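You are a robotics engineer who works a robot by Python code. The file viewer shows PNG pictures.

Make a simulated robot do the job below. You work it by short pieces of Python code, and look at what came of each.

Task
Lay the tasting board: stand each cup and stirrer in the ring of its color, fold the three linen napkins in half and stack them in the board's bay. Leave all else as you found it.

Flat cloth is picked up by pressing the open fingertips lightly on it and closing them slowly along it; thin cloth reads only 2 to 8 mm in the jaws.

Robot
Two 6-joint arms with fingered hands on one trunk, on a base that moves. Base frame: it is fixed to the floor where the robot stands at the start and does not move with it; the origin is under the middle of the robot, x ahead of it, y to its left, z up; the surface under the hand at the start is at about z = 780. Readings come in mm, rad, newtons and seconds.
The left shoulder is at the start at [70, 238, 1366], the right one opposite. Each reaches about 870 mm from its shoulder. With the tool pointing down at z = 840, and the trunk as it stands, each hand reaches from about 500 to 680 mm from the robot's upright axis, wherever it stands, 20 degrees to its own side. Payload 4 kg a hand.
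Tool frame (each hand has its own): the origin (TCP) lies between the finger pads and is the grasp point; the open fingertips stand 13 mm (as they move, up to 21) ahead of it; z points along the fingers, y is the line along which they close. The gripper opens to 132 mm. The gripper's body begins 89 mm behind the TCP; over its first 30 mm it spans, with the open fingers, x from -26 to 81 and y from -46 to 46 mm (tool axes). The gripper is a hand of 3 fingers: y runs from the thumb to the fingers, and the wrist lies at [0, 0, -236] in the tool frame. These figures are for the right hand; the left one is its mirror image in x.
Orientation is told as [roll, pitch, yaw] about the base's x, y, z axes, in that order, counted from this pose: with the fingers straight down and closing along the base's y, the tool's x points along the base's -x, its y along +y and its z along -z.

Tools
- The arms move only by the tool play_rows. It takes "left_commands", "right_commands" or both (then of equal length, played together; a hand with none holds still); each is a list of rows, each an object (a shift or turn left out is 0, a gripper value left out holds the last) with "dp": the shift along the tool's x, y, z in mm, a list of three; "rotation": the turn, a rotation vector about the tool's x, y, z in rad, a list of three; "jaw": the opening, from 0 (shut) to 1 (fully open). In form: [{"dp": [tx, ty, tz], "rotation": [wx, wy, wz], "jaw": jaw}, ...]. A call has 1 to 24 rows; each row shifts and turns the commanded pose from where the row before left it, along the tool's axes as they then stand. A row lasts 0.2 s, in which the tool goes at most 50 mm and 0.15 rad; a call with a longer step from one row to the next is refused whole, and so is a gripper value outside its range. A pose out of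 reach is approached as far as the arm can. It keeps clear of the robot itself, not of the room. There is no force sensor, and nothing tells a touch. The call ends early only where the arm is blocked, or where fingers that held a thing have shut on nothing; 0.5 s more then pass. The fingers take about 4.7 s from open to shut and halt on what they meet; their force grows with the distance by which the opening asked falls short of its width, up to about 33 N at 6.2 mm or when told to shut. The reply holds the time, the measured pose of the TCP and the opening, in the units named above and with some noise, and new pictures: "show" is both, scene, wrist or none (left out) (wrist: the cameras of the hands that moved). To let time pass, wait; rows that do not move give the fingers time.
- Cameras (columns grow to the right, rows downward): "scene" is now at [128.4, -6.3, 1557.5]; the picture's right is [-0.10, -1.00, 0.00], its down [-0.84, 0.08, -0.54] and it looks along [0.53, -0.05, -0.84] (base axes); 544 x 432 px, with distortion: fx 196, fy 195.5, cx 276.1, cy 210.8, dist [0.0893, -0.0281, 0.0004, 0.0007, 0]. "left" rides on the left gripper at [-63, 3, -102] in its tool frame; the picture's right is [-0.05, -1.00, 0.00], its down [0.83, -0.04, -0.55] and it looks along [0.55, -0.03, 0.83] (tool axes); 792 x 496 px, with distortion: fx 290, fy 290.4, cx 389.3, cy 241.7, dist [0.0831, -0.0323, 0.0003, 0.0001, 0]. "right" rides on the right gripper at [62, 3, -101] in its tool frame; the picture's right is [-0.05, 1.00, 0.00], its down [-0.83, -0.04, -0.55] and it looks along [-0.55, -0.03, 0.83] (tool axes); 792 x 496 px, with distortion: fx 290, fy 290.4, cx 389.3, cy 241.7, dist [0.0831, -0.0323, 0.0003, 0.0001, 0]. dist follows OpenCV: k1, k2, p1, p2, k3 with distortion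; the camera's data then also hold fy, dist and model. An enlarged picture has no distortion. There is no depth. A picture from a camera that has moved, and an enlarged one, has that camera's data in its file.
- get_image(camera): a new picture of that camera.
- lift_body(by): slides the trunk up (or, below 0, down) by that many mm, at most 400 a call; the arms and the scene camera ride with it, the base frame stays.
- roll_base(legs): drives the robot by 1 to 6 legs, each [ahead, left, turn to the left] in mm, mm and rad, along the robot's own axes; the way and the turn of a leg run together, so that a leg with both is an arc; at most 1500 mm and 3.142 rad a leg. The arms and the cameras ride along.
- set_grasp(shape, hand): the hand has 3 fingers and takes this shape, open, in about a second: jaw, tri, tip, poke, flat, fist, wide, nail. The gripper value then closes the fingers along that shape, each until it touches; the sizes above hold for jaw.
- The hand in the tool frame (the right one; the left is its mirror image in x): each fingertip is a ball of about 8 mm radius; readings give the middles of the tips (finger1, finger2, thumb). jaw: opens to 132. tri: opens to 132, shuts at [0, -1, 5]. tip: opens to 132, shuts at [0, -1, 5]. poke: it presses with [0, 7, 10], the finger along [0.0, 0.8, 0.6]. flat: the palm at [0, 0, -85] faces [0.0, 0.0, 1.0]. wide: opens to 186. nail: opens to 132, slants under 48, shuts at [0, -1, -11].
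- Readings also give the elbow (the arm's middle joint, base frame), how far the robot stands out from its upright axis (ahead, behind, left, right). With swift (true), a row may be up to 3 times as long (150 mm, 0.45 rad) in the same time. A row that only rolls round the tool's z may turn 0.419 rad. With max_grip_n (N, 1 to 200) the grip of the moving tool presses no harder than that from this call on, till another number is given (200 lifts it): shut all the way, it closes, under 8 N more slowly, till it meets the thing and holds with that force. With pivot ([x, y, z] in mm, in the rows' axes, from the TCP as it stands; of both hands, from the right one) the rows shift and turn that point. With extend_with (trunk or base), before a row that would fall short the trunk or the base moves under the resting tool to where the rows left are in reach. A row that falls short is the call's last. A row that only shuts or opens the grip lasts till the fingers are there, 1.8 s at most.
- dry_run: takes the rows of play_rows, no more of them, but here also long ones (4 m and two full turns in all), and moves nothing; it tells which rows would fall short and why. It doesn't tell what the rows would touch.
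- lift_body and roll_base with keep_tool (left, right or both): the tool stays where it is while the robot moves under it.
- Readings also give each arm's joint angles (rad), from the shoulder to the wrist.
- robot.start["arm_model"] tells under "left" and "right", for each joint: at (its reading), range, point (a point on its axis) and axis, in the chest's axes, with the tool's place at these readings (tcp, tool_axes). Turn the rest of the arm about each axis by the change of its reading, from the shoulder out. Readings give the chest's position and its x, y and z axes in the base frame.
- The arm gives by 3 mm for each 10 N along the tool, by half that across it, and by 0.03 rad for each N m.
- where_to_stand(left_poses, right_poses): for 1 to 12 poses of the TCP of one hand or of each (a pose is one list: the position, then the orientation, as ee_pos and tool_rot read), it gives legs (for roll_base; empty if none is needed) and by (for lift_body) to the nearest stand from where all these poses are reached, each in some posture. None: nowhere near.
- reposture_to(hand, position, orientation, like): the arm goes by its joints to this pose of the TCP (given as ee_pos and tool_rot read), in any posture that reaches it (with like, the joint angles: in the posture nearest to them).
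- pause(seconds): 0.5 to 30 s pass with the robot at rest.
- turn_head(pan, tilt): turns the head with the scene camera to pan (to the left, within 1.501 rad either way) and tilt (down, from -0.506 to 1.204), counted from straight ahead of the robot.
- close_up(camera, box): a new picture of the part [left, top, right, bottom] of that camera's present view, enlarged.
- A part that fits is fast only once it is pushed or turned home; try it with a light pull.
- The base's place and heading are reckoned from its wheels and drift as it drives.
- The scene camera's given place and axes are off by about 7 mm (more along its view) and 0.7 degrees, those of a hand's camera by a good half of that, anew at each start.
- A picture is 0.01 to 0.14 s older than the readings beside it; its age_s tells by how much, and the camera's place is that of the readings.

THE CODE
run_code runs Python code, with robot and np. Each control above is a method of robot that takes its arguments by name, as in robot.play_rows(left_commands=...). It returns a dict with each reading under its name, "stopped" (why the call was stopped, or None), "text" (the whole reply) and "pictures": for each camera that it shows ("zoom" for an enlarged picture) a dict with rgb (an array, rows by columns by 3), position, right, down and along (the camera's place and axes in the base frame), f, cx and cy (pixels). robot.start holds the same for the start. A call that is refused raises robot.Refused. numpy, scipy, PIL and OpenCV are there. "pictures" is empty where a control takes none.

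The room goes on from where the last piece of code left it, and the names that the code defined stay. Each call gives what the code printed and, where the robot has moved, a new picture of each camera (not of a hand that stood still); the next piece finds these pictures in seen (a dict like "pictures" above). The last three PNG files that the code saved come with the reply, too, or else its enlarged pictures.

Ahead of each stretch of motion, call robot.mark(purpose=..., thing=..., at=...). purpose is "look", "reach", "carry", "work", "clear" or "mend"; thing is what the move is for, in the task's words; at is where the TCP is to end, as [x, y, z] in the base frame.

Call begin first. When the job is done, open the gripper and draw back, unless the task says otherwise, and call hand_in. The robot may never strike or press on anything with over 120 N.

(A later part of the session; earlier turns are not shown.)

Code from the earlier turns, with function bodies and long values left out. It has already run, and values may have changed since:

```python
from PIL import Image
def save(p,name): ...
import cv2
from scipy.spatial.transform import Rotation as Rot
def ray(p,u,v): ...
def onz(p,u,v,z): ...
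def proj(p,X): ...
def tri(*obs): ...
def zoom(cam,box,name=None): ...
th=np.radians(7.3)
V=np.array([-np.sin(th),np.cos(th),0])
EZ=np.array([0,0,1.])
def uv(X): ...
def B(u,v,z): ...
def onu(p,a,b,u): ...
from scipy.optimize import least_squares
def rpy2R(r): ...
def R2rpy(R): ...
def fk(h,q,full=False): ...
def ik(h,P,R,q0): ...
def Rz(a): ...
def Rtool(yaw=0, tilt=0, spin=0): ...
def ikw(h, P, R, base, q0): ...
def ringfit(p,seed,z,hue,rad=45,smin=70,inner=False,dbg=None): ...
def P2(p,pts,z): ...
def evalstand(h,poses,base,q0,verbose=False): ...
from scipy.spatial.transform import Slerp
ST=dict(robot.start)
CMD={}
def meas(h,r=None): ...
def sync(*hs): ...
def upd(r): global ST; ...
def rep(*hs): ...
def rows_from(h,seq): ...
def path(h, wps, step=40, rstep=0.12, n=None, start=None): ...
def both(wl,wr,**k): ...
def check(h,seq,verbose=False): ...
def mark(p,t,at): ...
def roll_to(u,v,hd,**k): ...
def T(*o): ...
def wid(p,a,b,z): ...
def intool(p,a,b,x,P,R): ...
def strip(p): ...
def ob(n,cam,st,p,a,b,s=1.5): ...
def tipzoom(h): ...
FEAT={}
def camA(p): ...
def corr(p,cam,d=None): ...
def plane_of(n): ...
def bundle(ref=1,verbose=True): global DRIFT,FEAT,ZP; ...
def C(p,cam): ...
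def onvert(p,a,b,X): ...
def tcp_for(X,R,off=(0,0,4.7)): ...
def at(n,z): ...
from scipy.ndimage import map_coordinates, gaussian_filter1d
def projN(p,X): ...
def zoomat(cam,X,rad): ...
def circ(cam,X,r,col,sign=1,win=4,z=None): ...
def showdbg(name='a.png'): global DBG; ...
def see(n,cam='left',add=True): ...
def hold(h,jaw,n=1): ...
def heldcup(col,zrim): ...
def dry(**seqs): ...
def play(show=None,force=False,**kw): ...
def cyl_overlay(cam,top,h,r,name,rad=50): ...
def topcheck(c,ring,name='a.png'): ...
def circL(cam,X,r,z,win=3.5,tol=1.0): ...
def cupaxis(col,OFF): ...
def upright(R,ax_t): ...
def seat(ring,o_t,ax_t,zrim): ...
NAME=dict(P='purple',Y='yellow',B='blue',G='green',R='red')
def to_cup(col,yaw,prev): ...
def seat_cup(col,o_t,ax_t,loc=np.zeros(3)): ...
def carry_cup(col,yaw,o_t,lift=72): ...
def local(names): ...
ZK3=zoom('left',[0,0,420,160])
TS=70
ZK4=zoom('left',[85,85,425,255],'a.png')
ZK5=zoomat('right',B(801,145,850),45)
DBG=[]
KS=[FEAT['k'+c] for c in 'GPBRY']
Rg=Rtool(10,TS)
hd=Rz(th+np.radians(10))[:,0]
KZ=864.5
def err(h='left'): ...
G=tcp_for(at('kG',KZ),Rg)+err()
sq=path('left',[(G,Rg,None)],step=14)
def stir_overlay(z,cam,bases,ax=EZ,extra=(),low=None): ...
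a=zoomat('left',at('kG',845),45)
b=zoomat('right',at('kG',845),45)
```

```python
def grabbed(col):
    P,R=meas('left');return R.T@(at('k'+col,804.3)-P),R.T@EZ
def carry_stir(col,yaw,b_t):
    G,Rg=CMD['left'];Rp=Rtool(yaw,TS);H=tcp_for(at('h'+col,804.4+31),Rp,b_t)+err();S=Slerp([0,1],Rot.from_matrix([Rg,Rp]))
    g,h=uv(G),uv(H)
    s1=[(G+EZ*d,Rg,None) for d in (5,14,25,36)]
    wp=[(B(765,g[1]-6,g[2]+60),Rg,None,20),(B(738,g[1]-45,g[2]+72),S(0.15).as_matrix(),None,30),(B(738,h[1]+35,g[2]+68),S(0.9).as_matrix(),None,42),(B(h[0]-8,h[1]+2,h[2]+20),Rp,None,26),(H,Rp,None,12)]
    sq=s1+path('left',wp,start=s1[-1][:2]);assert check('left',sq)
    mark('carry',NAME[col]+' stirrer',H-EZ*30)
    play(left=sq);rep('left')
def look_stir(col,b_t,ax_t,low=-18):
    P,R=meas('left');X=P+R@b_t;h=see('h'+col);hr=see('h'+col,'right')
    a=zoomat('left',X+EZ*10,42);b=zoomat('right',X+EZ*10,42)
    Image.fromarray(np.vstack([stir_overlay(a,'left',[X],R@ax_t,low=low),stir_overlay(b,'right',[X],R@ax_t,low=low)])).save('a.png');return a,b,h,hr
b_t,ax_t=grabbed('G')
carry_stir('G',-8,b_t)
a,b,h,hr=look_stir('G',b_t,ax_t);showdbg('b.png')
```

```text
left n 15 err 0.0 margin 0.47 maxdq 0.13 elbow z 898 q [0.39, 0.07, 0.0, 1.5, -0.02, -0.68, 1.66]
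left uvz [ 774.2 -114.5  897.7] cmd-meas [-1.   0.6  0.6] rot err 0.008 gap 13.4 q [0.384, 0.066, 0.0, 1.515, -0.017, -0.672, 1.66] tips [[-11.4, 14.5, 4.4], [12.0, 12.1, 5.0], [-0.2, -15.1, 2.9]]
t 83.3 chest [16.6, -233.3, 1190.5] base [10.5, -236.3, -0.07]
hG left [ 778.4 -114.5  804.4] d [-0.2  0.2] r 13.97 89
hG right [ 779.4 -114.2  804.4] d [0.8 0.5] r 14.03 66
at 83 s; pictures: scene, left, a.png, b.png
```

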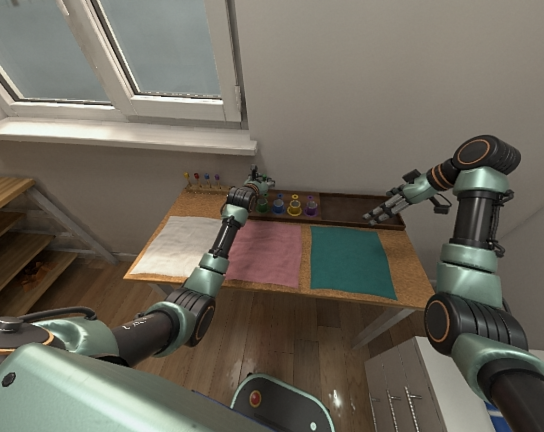

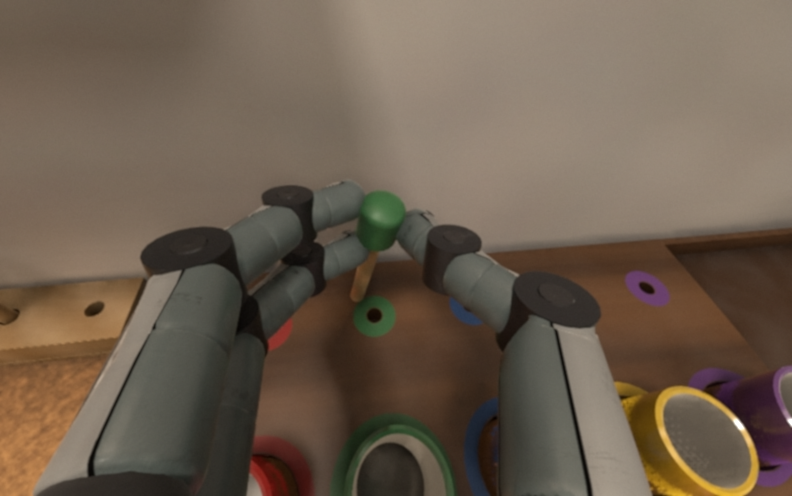

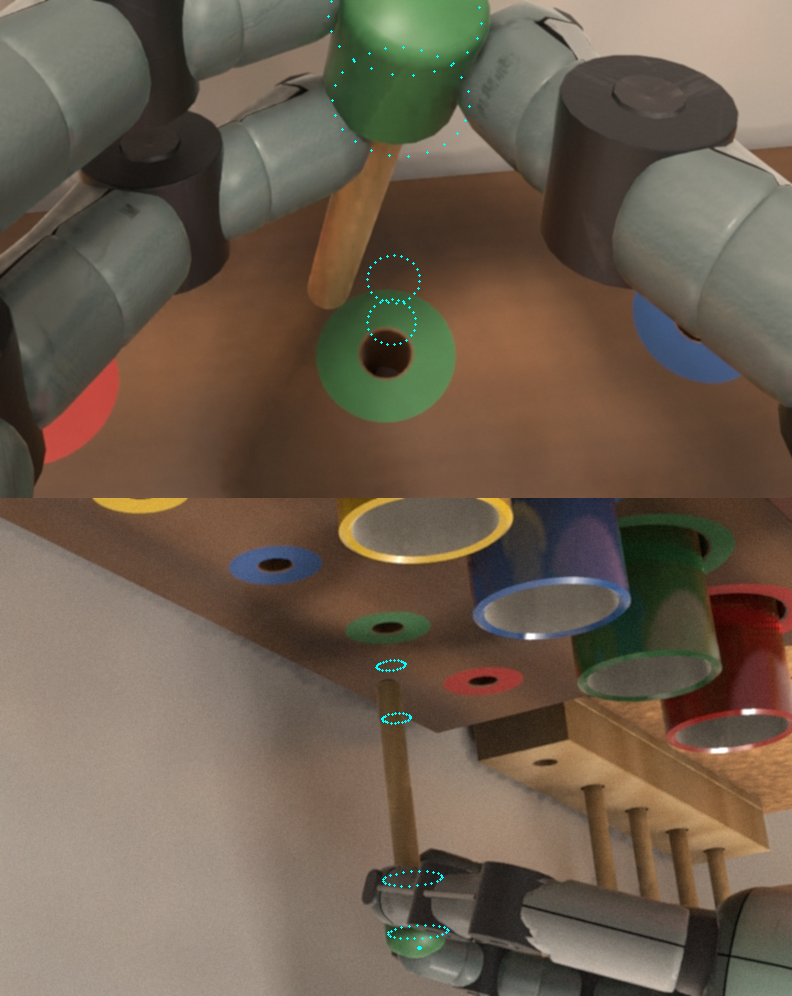

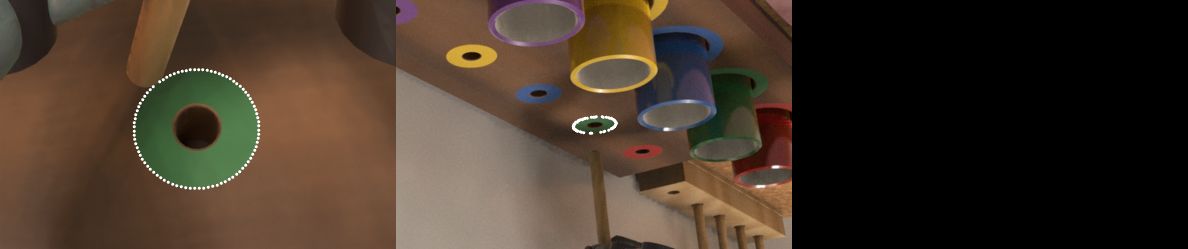

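```python
RS=4.5
def reg(z,cam,shift):
    p=C(z,cam);p['position']=p['position']-shift;return p
def fit_stick(tip,ax,shifts,L=52,wins=(2.5,1.0,0.7),name='a.png'):
    views=[]
    for cam in ('left','right'):
        z=zoomat(cam,tip+ax*(18 if cam=='left' else 24),30);p=reg(z,cam,shifts[cam]);rgb=np.asarray(z['rgb']).astype('uint8')
        lab=cv2.cvtColor(cv2.GaussianBlur(rgb,(0,0),1.5).astype('float32')/255,cv2.COLOR_RGB2LAB);views.append((p,lab,rgb,cam))
    def edge(p,lab,X,n,w):
        ss=np.arange(-w,w,0.05);px=projN(p,X+ss[:,None]*n);pr=np.stack([map_coordinates(lab[...,k],[px[:,1],px[:,0]],order=1,mode='nearest') for k in range(3)],1)
        g=np.linalg.norm(gaussian_filter1d(pr,3,axis=0,order=1),axis=1);k=g.argmax();return (px[k],g[k]) if 0<k<len(ss)-1 else (None,0)
    r=RS
    for w in wins:
        pts=[]
        for vi,(p,lab,rgb,cam) in enumerate(views):
            d=tip-p['position'];n=np.cross(ax,d);n/=np.linalg.norm(n);m=np.cross(n,ax);m*=np.sign(m@d)
            for s in np.arange(3,(38 if cam=='left' else L),1.5):
                for sg in (-1,1):
                    q,g=edge(p,lab,tip+ax*s+sg*r*n,n,w)
                    if q is not None and g>0.05: pts.append((vi,0,sg,q))
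            for a_ in np.linspace(-0.7,0.7,9):
                e=-m*np.cos(a_)+n*np.sin(a_);X=tip+r*e;dn=d/np.linalg.norm(d);nn=-ax-(-ax@dn)*dn;nn/=np.linalg.norm(nn)
                q,g=edge(p,lab,X,nn,w*1.3)
                if q is not None and g>0.05: pts.append((vi,1,a_,q))
        rays=[ray(views[vi][0],*q) for vi,k,sg,q in pts]
        def f(x):
            t=x[:3];a=np.r_[x[3:5],1];a/=np.linalg.norm(a);res=[]
            for (vi,k,sg,q),(o,d) in zip(pts,rays):
                if k==0:
                    n=np.cross(a,d);n/=np.linalg.norm(n);res.append((o-t)@n-sg*x[5])
                else:
                    Y=o+d*((t-o)@a)/(d@a);res.append((np.linalg.norm(Y-t)-x[5]+0.3)*abs(d@a))
            return np.r_[res,(x[5]-RS)*0.5]
        s=least_squares(f,np.r_[tip,ax[:2]/ax[2],r],loss='cauchy',f_scale=0.15);x=s.x;tip=x[:3];ax=np.r_[x[3:5],1];ax/=np.linalg.norm(ax);r=x[5]
    ims=[]
    for vi,(p,lab,rgb,cam) in enumerate(views):
        im=rgb.copy()
        for (v_,k,sg,q),e in zip(pts,s.fun):
            if v_==vi: cv2.circle(im,(int(round(q[0])),int(round(q[1]))),1,(0,255,255) if abs(e)<0.3 else (255,0,0),-1)
        ims.append(im[:,146:646])
    Image.fromarray(np.hstack(ims)).save(name)
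    inl=np.abs(s.fun[:-1])<0.3
    print('tip',uv(tip),'axis',np.round(uv(ax),3).tolist(),'tilt %.1f'%np.degrees(np.arccos(ax[2])),'r %.2f'%r,'inl %d/%d'%(inl.sum(),len(inl)))
    return tip,ax,inl.mean()
SH={'left':h-FEAT['hG'],'right':hr-FEAT['hG']}
pa,pb=reg(a,'left',SH['left']),reg(b,'right',SH['right'])
tip,e=tri((pa,328,288),(pb,388,186));top,e2=tri((pa,410,20),(pb,416,428));print(uv(tip),e,uv(top),e2)
ax=(top-tip)/np.linalg.norm(top-tip)
tip,ax,q_=fit_stick(tip,ax,SH)
```

```text
[ 786.3 -103.9  819.2] [0.3, 0.3] [ 778.4 -115.7  902.8] [0.6, 0.6]
tip [ 786.1 -104.   819.1] axis [-0.084, -0.138, 0.987] tilt 9.3 r 3.94 inl 128/132
at 83 s; pictures: a.png
```

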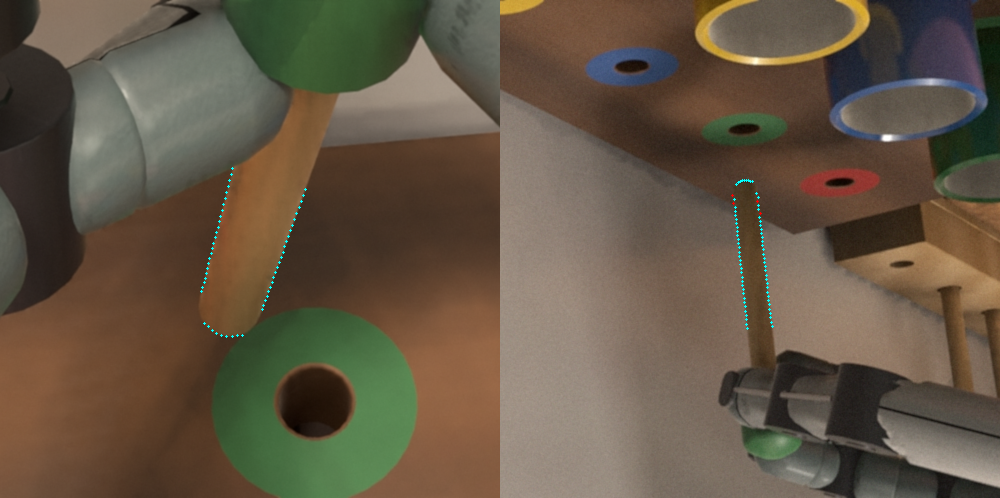

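```python
RS=4.0
def aim(tip,ax,target):
    # pose that sets the measured stick upright with its tip at target
    Pc,Rc=CMD['left'];w=np.cross(ax,EZ);dR=Rot.from_rotvec(w/np.linalg.norm(w)*np.arcsin(np.linalg.norm(w))).as_matrix();e=err()
    return target+dR@(Pc-e-tip)+e,dR@Rc
def intoolf(tip,ax):
    P,R=meas('left');return R.T@(tip-P),R.T@ax
def remeasure(col,t_t,a_t,wins=(2.5,1.0,0.7)):
    global DBG
    P,R=meas('left');n='h'+col;sh={}
    for cam in ('left','right'):
        c=see(n,cam,add=False);sh[cam]=c-FEAT[n] if c is not None and np.linalg.norm(c-FEAT[n])<2.5 else SH[cam]
    DBG=[];SH.update(sh)
    tip,ax,q=fit_stick(P+R@t_t-sh['left'],R@a_t,sh,wins=wins);print('tip-hole',uv(tip-FEAT[n]));return tip,ax,q
t_t,a_t=intoolf(tip+SH['left'],ax);TT0,AT0=t_t,a_t
A,Ra=aim(tip,ax,at('hG',807.5))
play(left=path('left',[(A,Ra,None)],step=8,rstep=0.06));rep('left')
tip,ax,q_=remeasure('G',t_t,a_t)
```

```text
left uvz [ 773.3 -114.3  888.1] cmd-meas [-0.9  0.7  0. ] rot err 0.005 gap 13.4 q [0.4, 0.101, 0.0, 1.501, 0.106, -0.733, 1.728] tips [[-11.4, 14.5, 4.4], [12.0, 12.1, 5.0], [-0.2, -15.1, 2.9]]
t 84.5 chest [16.5, -233.3, 1190.5] base [10.5, -236.3, -0.07]
hG left [ 778.5 -114.5  804.4] d [-0.   0.2] r 13.98 80
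hG right [ 779.1 -114.4  804.4] d [0.5 0.3] r 13.94 62
tip [ 778.7 -114.5  807.3] axis [-0.005, -0.004, 1.0] tilt 0.4 r 4.03 inl 124/132
tip-hole [0.1 0.2 2.9]
at 84 s; pictures: scene, left, a.png
```

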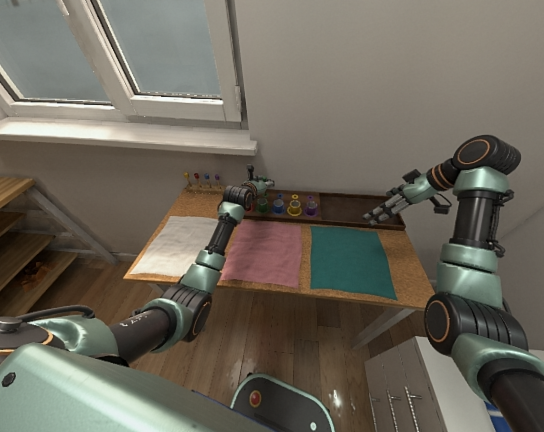

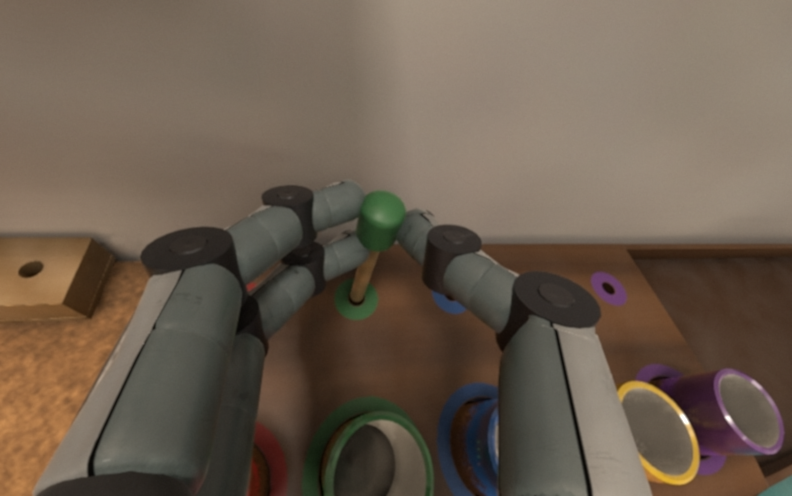

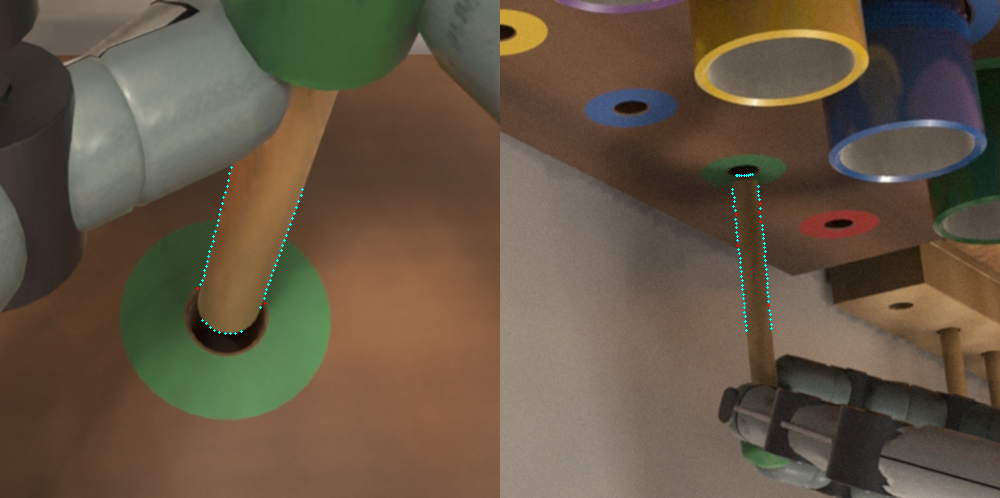

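```python
def insert(col,tip,ax):
    h=FEAT['h'+col];A,Ra=aim(tip,ax,at('h'+col,tip[2]));dz=tip[2]-787.0
    play(left=[(A-EZ*d,Ra,None) for d in (1.5,5,10,15,dz-2,dz)]);rep('left')
    a=zoomat('left',h+EZ*25,42);b=zoomat('right',h+EZ*35,45)
    Image.fromarray(np.hstack([stir_overlay(a,'left',[h])[:,146:646],stir_overlay(b,'right',[h])[:,146:646]])).save('b.png')
insert('G',tip,ax)
```

```text
left uvz [ 773.8 -114.5  867.3] cmd-meas [-1.   1.   0.6] rot err 0.001 gap 13.4 q [0.393, 0.098, 0.0, 1.452, 0.11, -0.686, 1.721] tips [[-11.4, 14.5, 4.4], [12.0, 12.1, 5.0], [-0.2, -15.1, 2.9]]
t 86.1 chest [16.5, -233.3, 1190.5] base [10.5, -236.3, -0.07]
at 86 s; pictures: scene, left, b.png
```

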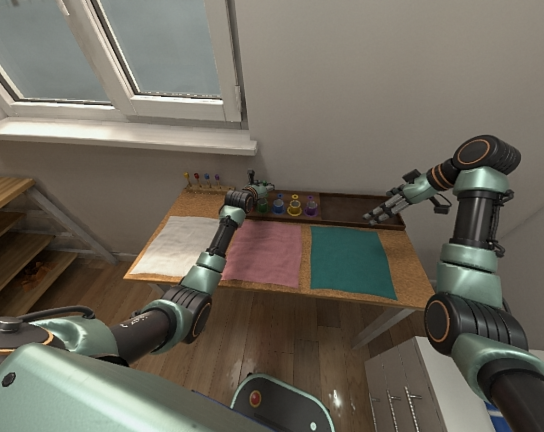

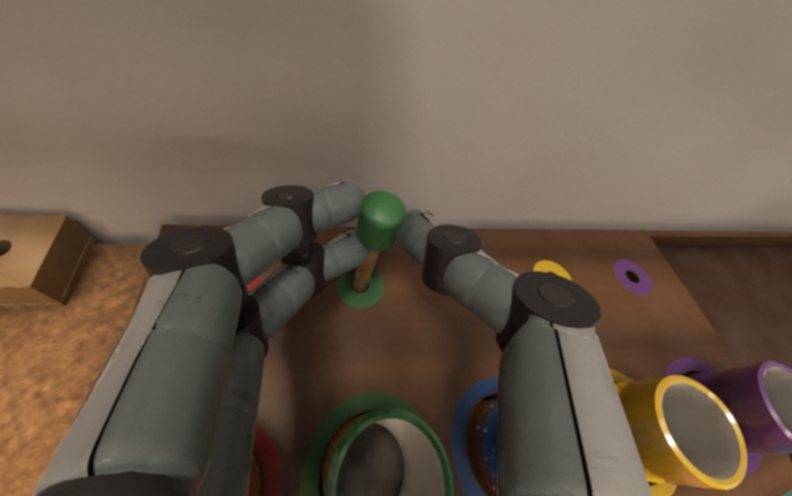

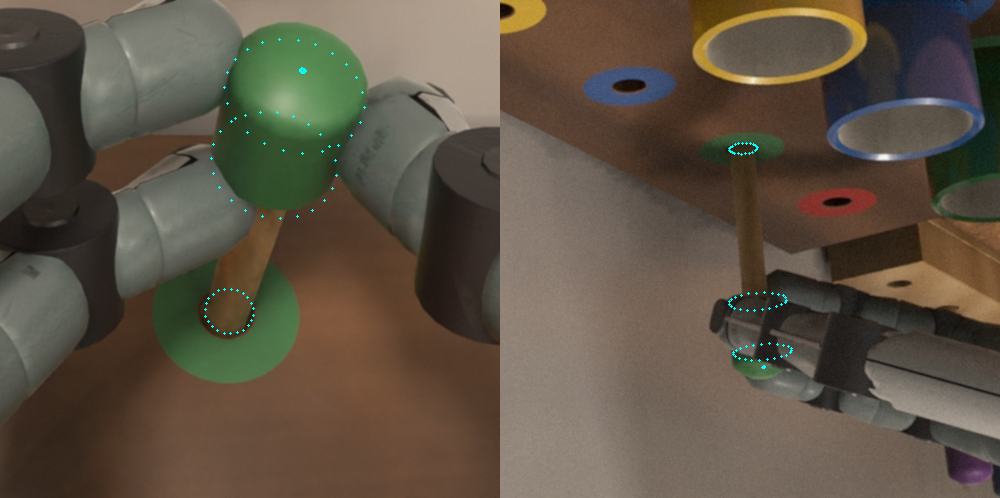

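```python
def to_stir(col,prev,yaw=12):
    P0,R0_=CMD['left'];p=uv(P0);h0=R0_[:,2]*[1,1,0];h0/=np.linalg.norm(h0);e=err()
    Rg=Rtool(yaw,TS);G=tcp_for(at('k'+col,KZ),Rg)+e;hd=Rz(th+np.radians(yaw))[:,0];pre=G-hd*34+EZ*6;g=uv(pre);S=Slerp([0,1],Rot.from_matrix([R0_,Rg]))
    back=P0-h0*34+EZ*16
    mark('clear',NAME[prev]+' stirrer',back)
    play(left=hold('left',29/132))
    mark('reach',NAME[col]+' stirrer',G)
    wp=[(back,R0_,None,16),(B(724,p[1]+60,p[2]+38),S(0.2).as_matrix(),None,32),(B(732,g[1]-40,g[2]+22),S(0.9).as_matrix(),None,44),(pre,Rg,None,24)]
    sq=path('left',wp);assert check('left',sq);play(left=sq);rep('left')
    a=zoomat('left',at('k'+col,845),50);b=zoomat('right',at('h'+prev,840),50)
    Image.fromarray(np.hstack([stir_overlay(a,'left',[FEAT['k'+col]])[:,146:646],stir_overlay(b,'right',[FEAT['h'+prev]])[:,146:646]])).save('a.png')
def grip_stir(col):
    Rg=CMD['left'][1];G=tcp_for(at('k'+col,KZ),Rg)+err()
    play(left=path('left',[(G,Rg,None)],step=14)+[(G,Rg,0.0)],max_grip_n=8);rep('left')
    assert 10<ST['left_finger_gap']<19
to_stir('P','G')
```

```text
left n 10 err 0.0 margin 0.50 maxdq 0.12 elbow z 895 q [0.28, 0.41, 0.0, 1.48, -0.2, -0.67, 2.19]
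left uvz [763.2  91.4 871. ] cmd-meas [-0.7  0.8  1.7] rot err 0.008 gap 29.8 q [0.272, 0.408, 0.0, 1.499, -0.197, -0.667, 2.208] tips [[-11.9, 22.1, 4.5], [12.1, 22.1, 5.3], [-0.3, -23.2, 4.7]]
t 89.8 chest [16.4, -232.9, 1190.5] base [10.5, -236.3, -0.07]
at 90 s; pictures: scene, left, a.png
```

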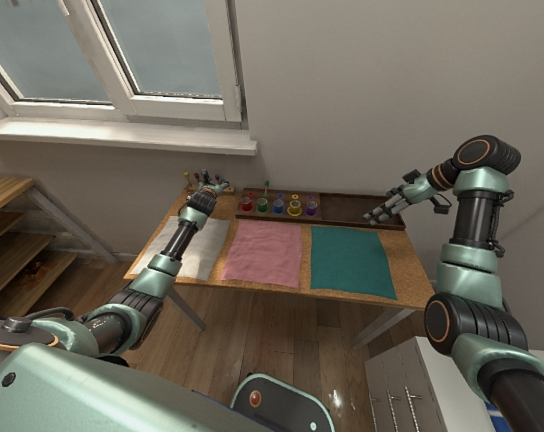

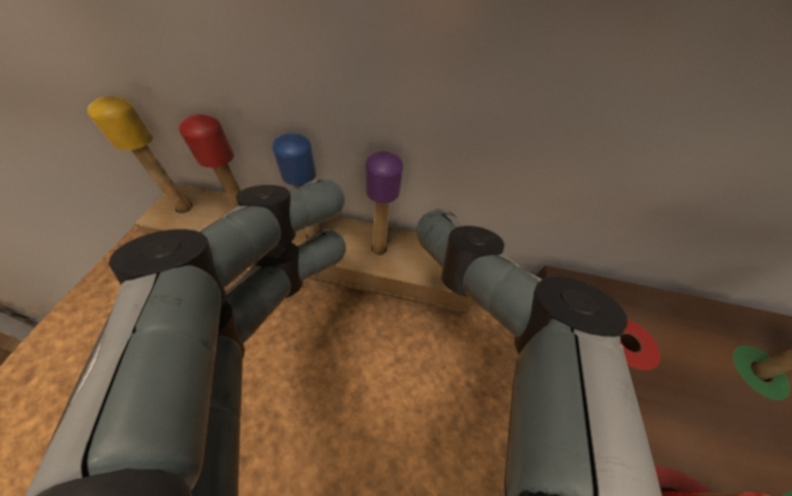

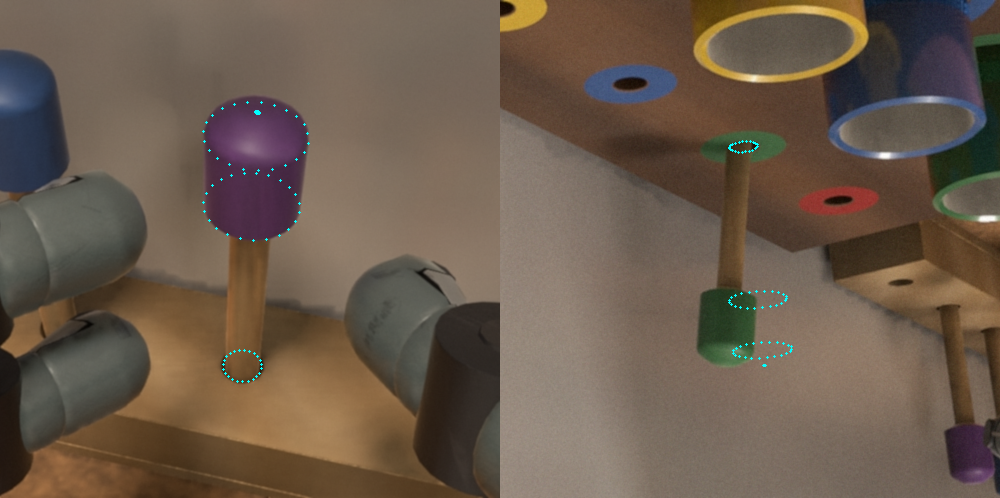

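```python
def carry_stir(col,yaw,t_t,a_t):
    G,Rg=CMD['left'];Rp=upright(Rtool(yaw,TS),a_t);H=tcp_for(at('h'+col,804.4+8),Rp,t_t)+err();S=Slerp([0,1],Rot.from_matrix([Rg,Rp]))
    g,h=uv(G),uv(H)
    s1=[(G+EZ*d,Rg,None) for d in (5,14,25,36)]
    wp=[(B(762,g[1]-6,g[2]+60),Rg,None,20),(B(728,g[1]-45,g[2]+76),S(0.15).as_matrix(),None,30),(B(728,h[1]+30,g[2]+72),S(0.9).as_matrix(),None,42),(B(h[0]-8,h[1]+2,h[2]+24),Rp,None,26),(H,Rp,None,11)]
    sq=s1+path('left',wp,start=s1[-1][:2]);assert check('left',sq)
    mark('carry',NAME[col]+' stirrer',H-EZ*26)
    play(left=sq);rep('left')
grip_stir('P')
carry_stir('P',-36,TT0,AT0)
tip,ax,q_=remeasure('P',TT0,AT0,wins=(3.5,2,1.0,0.7))
```

```text
left uvz [797.   98.1 866.4] cmd-meas [-0.9  0.9  1.4] rot err 0.008 gap 12.8 q [0.389, 0.387, 0.0, 1.321, -0.187, -0.59, 2.161] tips [[-11.7, 15.0, 5.4], [12.6, 11.7, 5.1], [-0.3, -14.1, 3.4]]
t 92.6 chest [16.5, -232.8, 1190.5] base [10.5, -236.3, -0.07]
left n 22 err 0.0 margin 0.26 maxdq 0.17 elbow z 901 q [0.65, -0.1, 0.0, 1.12, 0.54, -0.74, 1.07]
left uvz [ 777.  -310.   894.3] cmd-meas [-0.6  1.  -0.5] rot err 0.004 gap 11.2 q [0.637, -0.106, 0.0, 1.143, 0.536, -0.747, 1.073] tips [[-12.0, 14.3, 5.4], [12.6, 11.7, 5.1], [0.2, -15.0, 3.4]]
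t 97.5 chest [16.7, -233.7, 1190.5] base [10.5, -236.3, -0.07]
hP left [ 781.6 -312.6  804.4] d [ 0.  -0.1] r 13.99 74
hP right [ 782.8 -312.1  804.4] d [1.2 0.4] r 14.03 80
tip [ 779.9 -312.5  812. ] axis [0.054, 0.093, 0.994] tilt 6.2 r 4.07 inl 111/132
tip-hole [-1.7  0.   7.6]
at 97 s; pictures: scene, left, a.png
```

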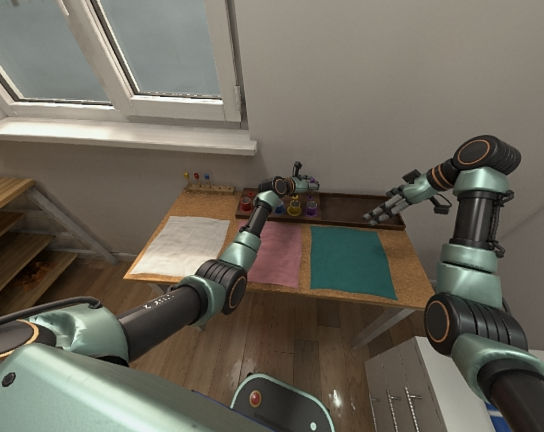

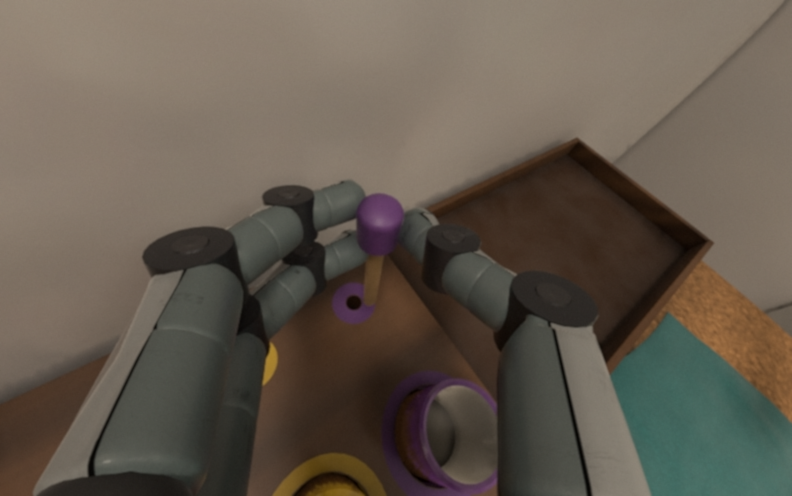

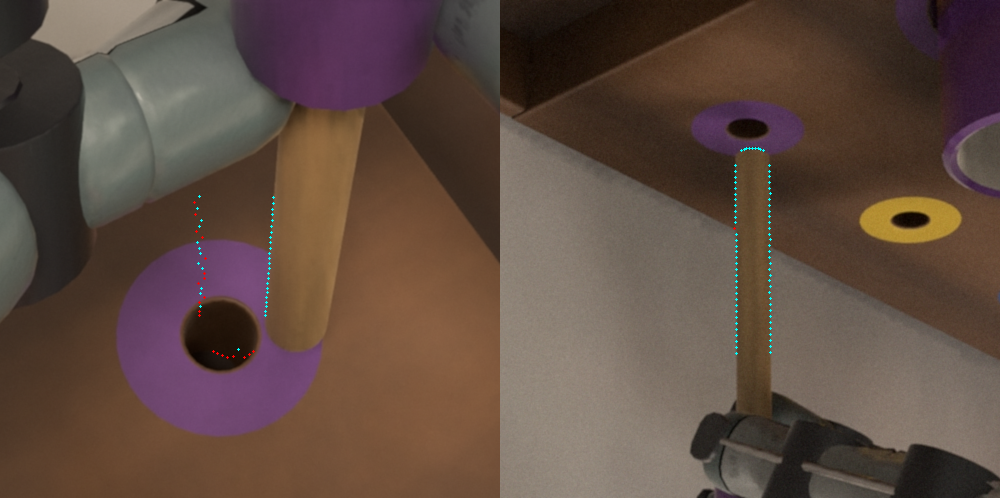

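```python
def coarse(col,sh):
    P,R=meas('left');K=P+R@np.array([0,0,4.7])-sh['left'];vs=[]
    for cam in ('left','right'):
        z=zoomat(cam,K-EZ*52,38);p=reg(z,cam,sh[cam]);lab=cv2.cvtColor(cv2.GaussianBlur(np.asarray(z['rgb']).astype('uint8'),(0,0),2).astype('float32')/255,cv2.COLOR_RGB2LAB);vs.append((p,lab,cam))
    best=(-1,)
    ss=np.arange(36,74,3.)
    def sc(p,lab,K,ax):
        n=np.cross(ax,K-p['position']);n/=np.linalg.norm(n);X=K-ax*ss[:,None];o=[]
        val=lambda Y:(lambda q:np.stack([map_coordinates(lab[...,k],[q[:,1],q[:,0]],order=1,mode='nearest') for k in range(3)],1))(projN(p,Y))
        for sg in (-1,1): o.append(np.minimum(np.linalg.norm(val(X+sg*n*3.0)-val(X+sg*n*5.0),axis=1),12).mean())
        return min(o)
    for a1 in np.arange(-.25,.251,.0125):
        for a2 in np.arange(-.25,.251,.0125):
            ax=np.array([a1,a2,1]);ax/=np.linalg.norm(ax);s=sum(np.log(sc(p,lab,K,ax)+.5) for p,lab,cam in vs)
            if s>best[0]: best=(s,ax)
    return K-best[1]*78,best[1]
def measure_stir(col):
    global DBG
    n='h'+col;sh={}
    for cam in ('left','right'):
        c=see(n,cam,add=False);sh[cam]=c-FEAT[n] if c is not None and np.linalg.norm(c-FEAT[n])<2.5 else SH[cam]
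    DBG=[];SH.update(sh);tip,ax=coarse(col,sh)
    tip,ax,q=fit_stick(tip,ax,sh,wins=(2.2,1.2,0.7));print('tip-hole',uv(tip-FEAT[n]));return tip,ax,q
tip,ax,q_=measure_stir('P')
```

```text
hP left [ 781.6 -312.6  804.4] d [ 0.  -0.1] r 14.00 74
hP right [ 782.8 -312.1  804.4] d [1.2 0.4] r 14.03 81
tip [ 774.6 -318.2  816.3] axis [0.054, 0.091, 0.994] tilt 6.1 r 4.01 inl 132/132
tip-hole [-6.9 -5.7 11.8]
at 97 s; pictures: a.png
```

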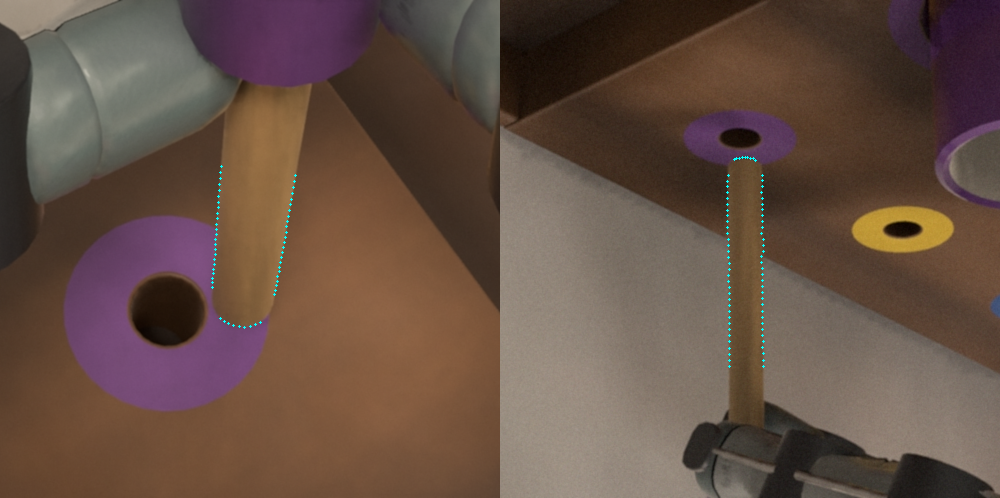

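```python
def insert(col,tip,ax,zf=785.7):
    h=FEAT['h'+col];A,Ra=aim(tip,ax,at('h'+col,tip[2]));dz=tip[2]-zf
    play(left=[(A-EZ*d,Ra,None) for d in (1.5,5,10,15,dz-2,dz)]);rep('left')
    a=zoomat('left',h+EZ*25,42);b=zoomat('right',h+EZ*35,45)
    Image.fromarray(np.hstack([stir_overlay(a,'left',[h])[:,146:646],stir_overlay(b,'right',[h])[:,146:646]])).save('b.png')
def place_stir(col,tip,ax):
    t_t,a_t=intoolf(tip+SH['left'],ax);print('in tool',t_t,np.round(a_t,3).tolist())
    A,Ra=aim(tip,ax,at('h'+col,807.5))
    play(left=path('left',[(A,Ra,None)],step=8,rstep=0.06))
    tip,ax,q=remeasure(col,t_t,a_t,wins=(1.8,1.0,0.7))
    assert q>0.8 and np.linalg.norm((tip-FEAT['h'+col])[:2])<1.3 and ax[2]>0.999
    insert(col,tip,ax)
print(TT0,np.round(AT0,3).tolist())
place_stir('P',tip,ax)
```

```text
[70.5 12.7 35.9] [-0.907, -0.155, -0.393]
in tool [70.8  4.2 33.6] [-0.914, -0.051, -0.402]
hP left [ 781.5 -312.6  804.4] d [-0.  -0.1] r 13.98 79
hP right [ 782.6 -312.4  804.4] d [1.  0.2] r 14.02 80
tip [ 782.3 -313.   807. ] axis [-0.006, -0.001, 1.0] tilt 0.4 r 4.03 inl 130/132
tip-hole [ 0.7 -0.5  2.6]
left uvz [ 780.2 -310.9  864.4] cmd-meas [-1.4  0.8 -0.2] rot err 0.007 gap 11.2 q [0.634, -0.12, 0.0, 1.063, 0.503, -0.66, 0.969] tips [[-12.0, 14.3, 5.4], [12.6, 11.7, 5.1], [0.2, -15.0, 3.4]]
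t 99.9 chest [16.8, -233.7, 1190.5] base [10.5, -236.3, -0.07]
at 100 s; pictures: scene, left, a.png, b.png
```

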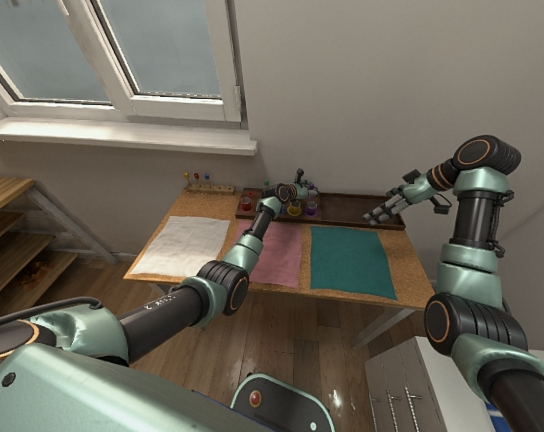

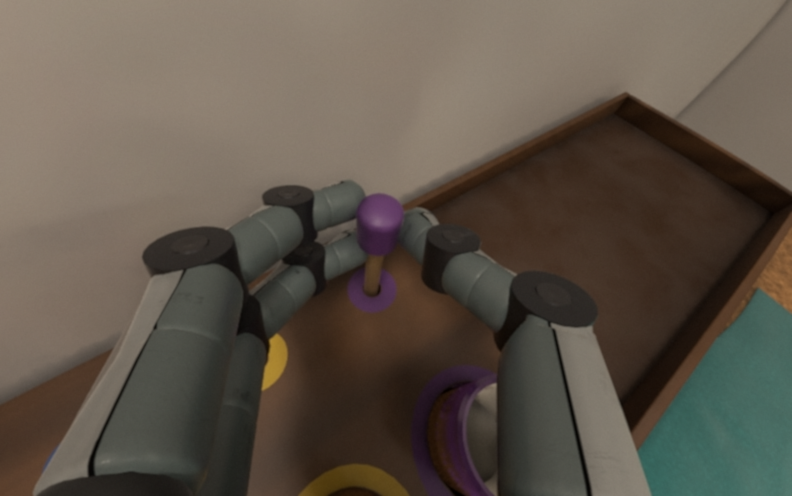

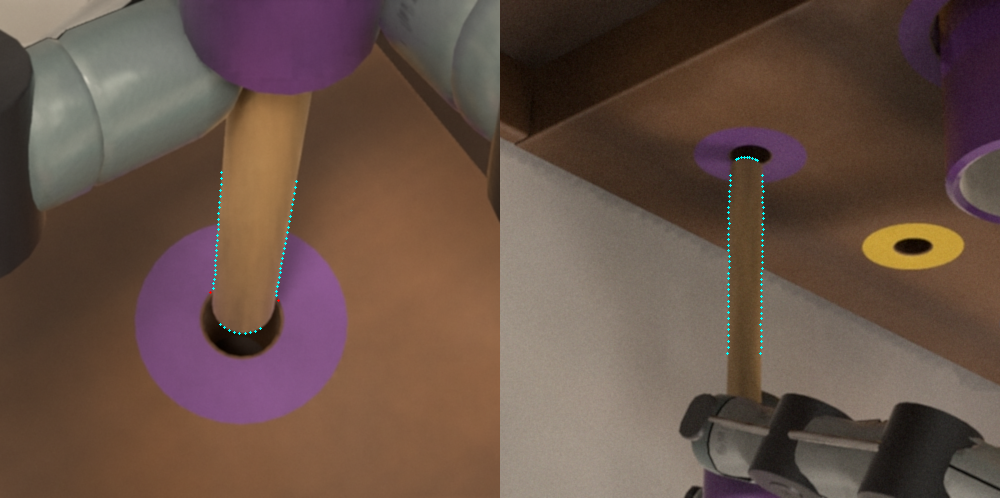

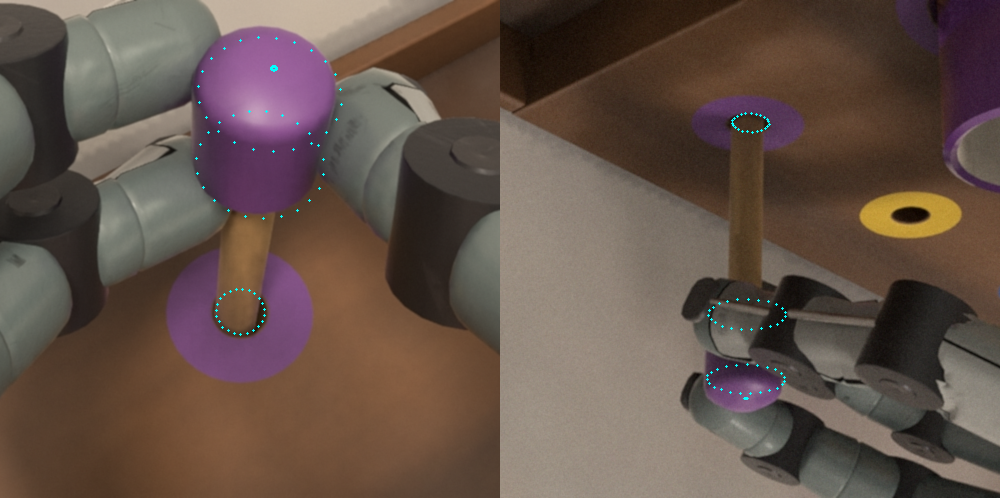

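```python
TT1,AT1=np.array([70.7,7.5,34.5]),np.array([-0.912,-0.09,-0.398]);AT1/=np.linalg.norm(AT1)
to_stir('B','P')
```

```text
left n 17 err 0.0 margin 0.27 maxdq 0.17 elbow z 893 q [0.26, 0.52, 0.0, 1.45, -0.09, -0.61, 2.21]
left uvz [762.5 137.1 870.4] cmd-meas [-1.  -0.   1.5] rot err 0.008 gap 28.2 q [0.251, 0.525, 0.0, 1.461, -0.087, -0.611, 2.215] tips [[-12.4, 22.0, 5.1], [12.2, 22.0, 6.4], [0.0, -24.2, 4.5]]
t 105.1 chest [16.1, -232.6, 1190.5] base [10.5, -236.3, -0.07]
at 105 s; pictures: scene, left, a.png
```

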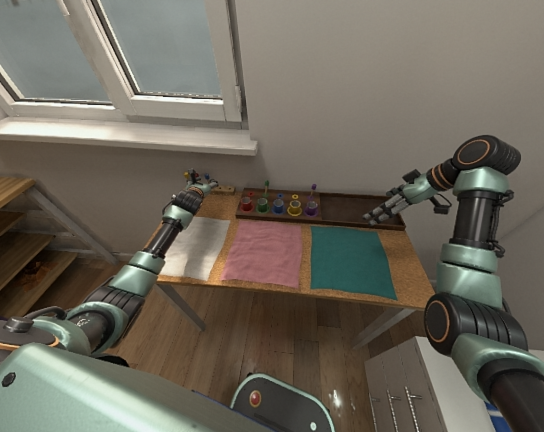

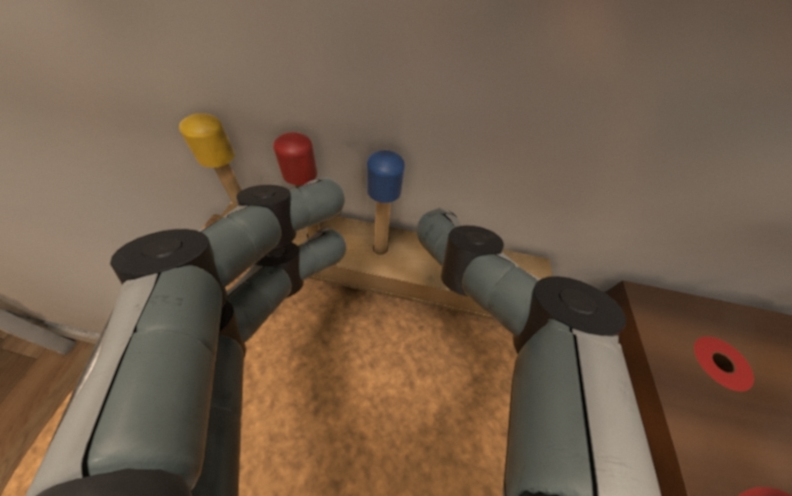

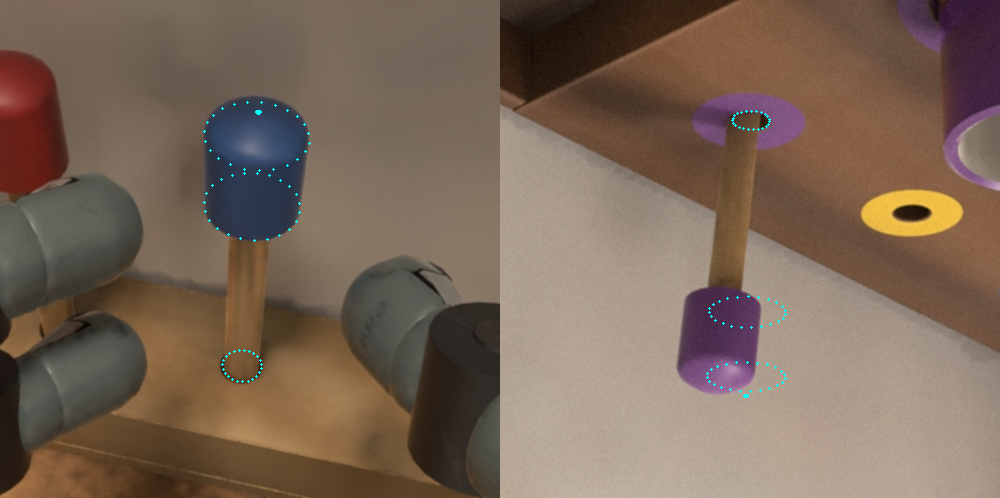

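```python
ims=[];ZZ={}
for col in 'PG':
    for cam in ('right','scene'):
        z=zoomat(cam,at('h'+col,845),40);ZZ[col,cam]=z;im=stir_overlay(z,cam,[FEAT['h'+col]]);H_,W_=im.shape[:2];im=im[:430,W_//2-150:W_//2+150];ims.append(im);print(W_//2-150)
Image.fromarray(np.hstack(ims)).save('a.png')
```

```text
246
122
246
122
at 105 s; pictures: a.png
```

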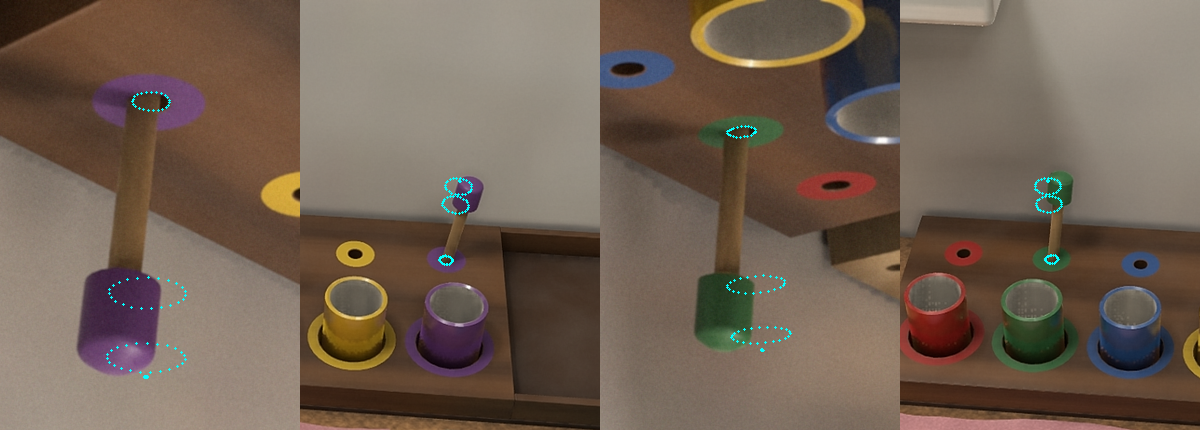

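```python
grip_stir('B')
carry_stir('B',-10,TT1,AT1)
tip,ax,q_=measure_stir('B')
```

```text
left uvz [795.3 143.  866. ] cmd-meas [-0.2  0.3  1.6] rot err 0.008 gap 11.8 q [0.374, 0.489, 0.0, 1.286, -0.065, -0.539, 2.131] tips [[-12.1, 14.8, 4.9], [12.2, 13.5, 5.0], [0.1, -15.3, 4.2]]
t 107.5 chest [16.5, -232.7, 1190.5] base [10.5, -236.3, -0.07]
left n 20 err 0.0 margin 0.33 maxdq 0.14 elbow z 898 q [0.47, -0.06, 0.0, 1.42, -0.06, -0.72, 1.67]
left uvz [ 776.4 -180.9  893.1] cmd-meas [-0.4  0.6 -0.1] rot err 0.007 gap 11.2 q [0.454, -0.066, 0.0, 1.436, -0.068, -0.721, 1.676] tips [[-11.3, 14.2, 4.9], [11.5, 11.9, 5.4], [0.1, -15.3, 4.2]]
t 112.0 chest [16.5, -233.5, 1190.5] base [10.5, -236.3, -0.07]
hB left [ 779.4 -180.4  804.4] d [-0.2  0.3] r 14.00 79
hB right [ 780.4 -180.3  804.4] d [0.8 0.5] r 14.07 86
tip [ 780.7 -177.7  810.9] axis [0.007, -0.05, 0.999] tilt 2.9 r 4.01 inl 124/132
tip-hole [1.1 3.1 6.5]
at 112 s; pictures: scene, left, a.png
```

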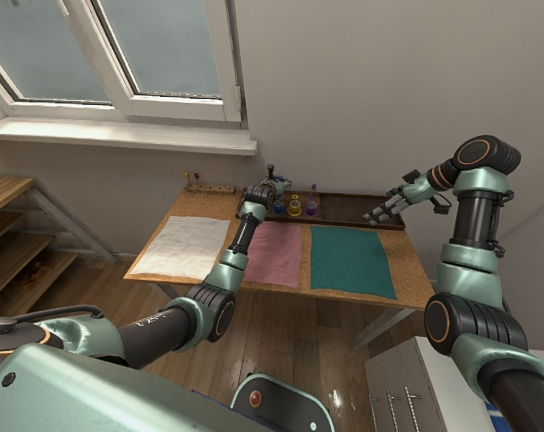

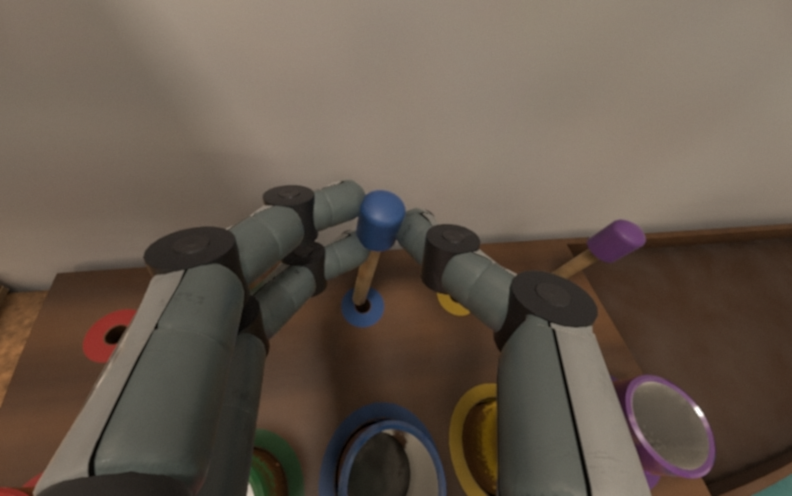

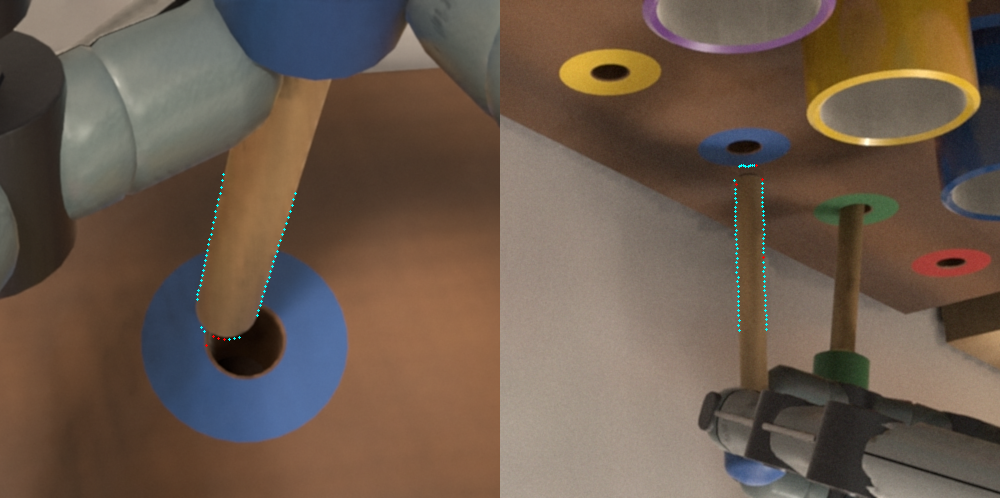

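```python
place_stir('B',tip+ax*2.2,ax)
```

```text
in tool [71.5 11.3 34.4] [-0.917, -0.138, -0.375]
hB left [ 779.4 -180.3  804.4] d [-0.1  0.5] r 14.01 80
hB right [ 780.4 -180.2  804.4] d [0.8 0.5] r 14.09 78
tip [ 778.7 -180.9  807. ] axis [0.01, -0.0, 1.0] tilt 0.6 r 4.02 inl 124/132
tip-hole [-0.9 -0.2  2.6]
left uvz [ 774.8 -179.5  865.3] cmd-meas [-0.4  0.4  0.8] rot err 0.005 gap 11.2 q [0.422, -0.049, 0.0, 1.382, -0.021, -0.611, 1.695] tips [[-11.3, 14.2, 4.9], [11.5, 11.9, 5.4], [0.1, -15.3, 4.2]]
t 114.4 chest [16.5, -233.5, 1190.5] base [10.5, -236.3, -0.07]
at 114 s; pictures: scene, left, a.png, b.png
```

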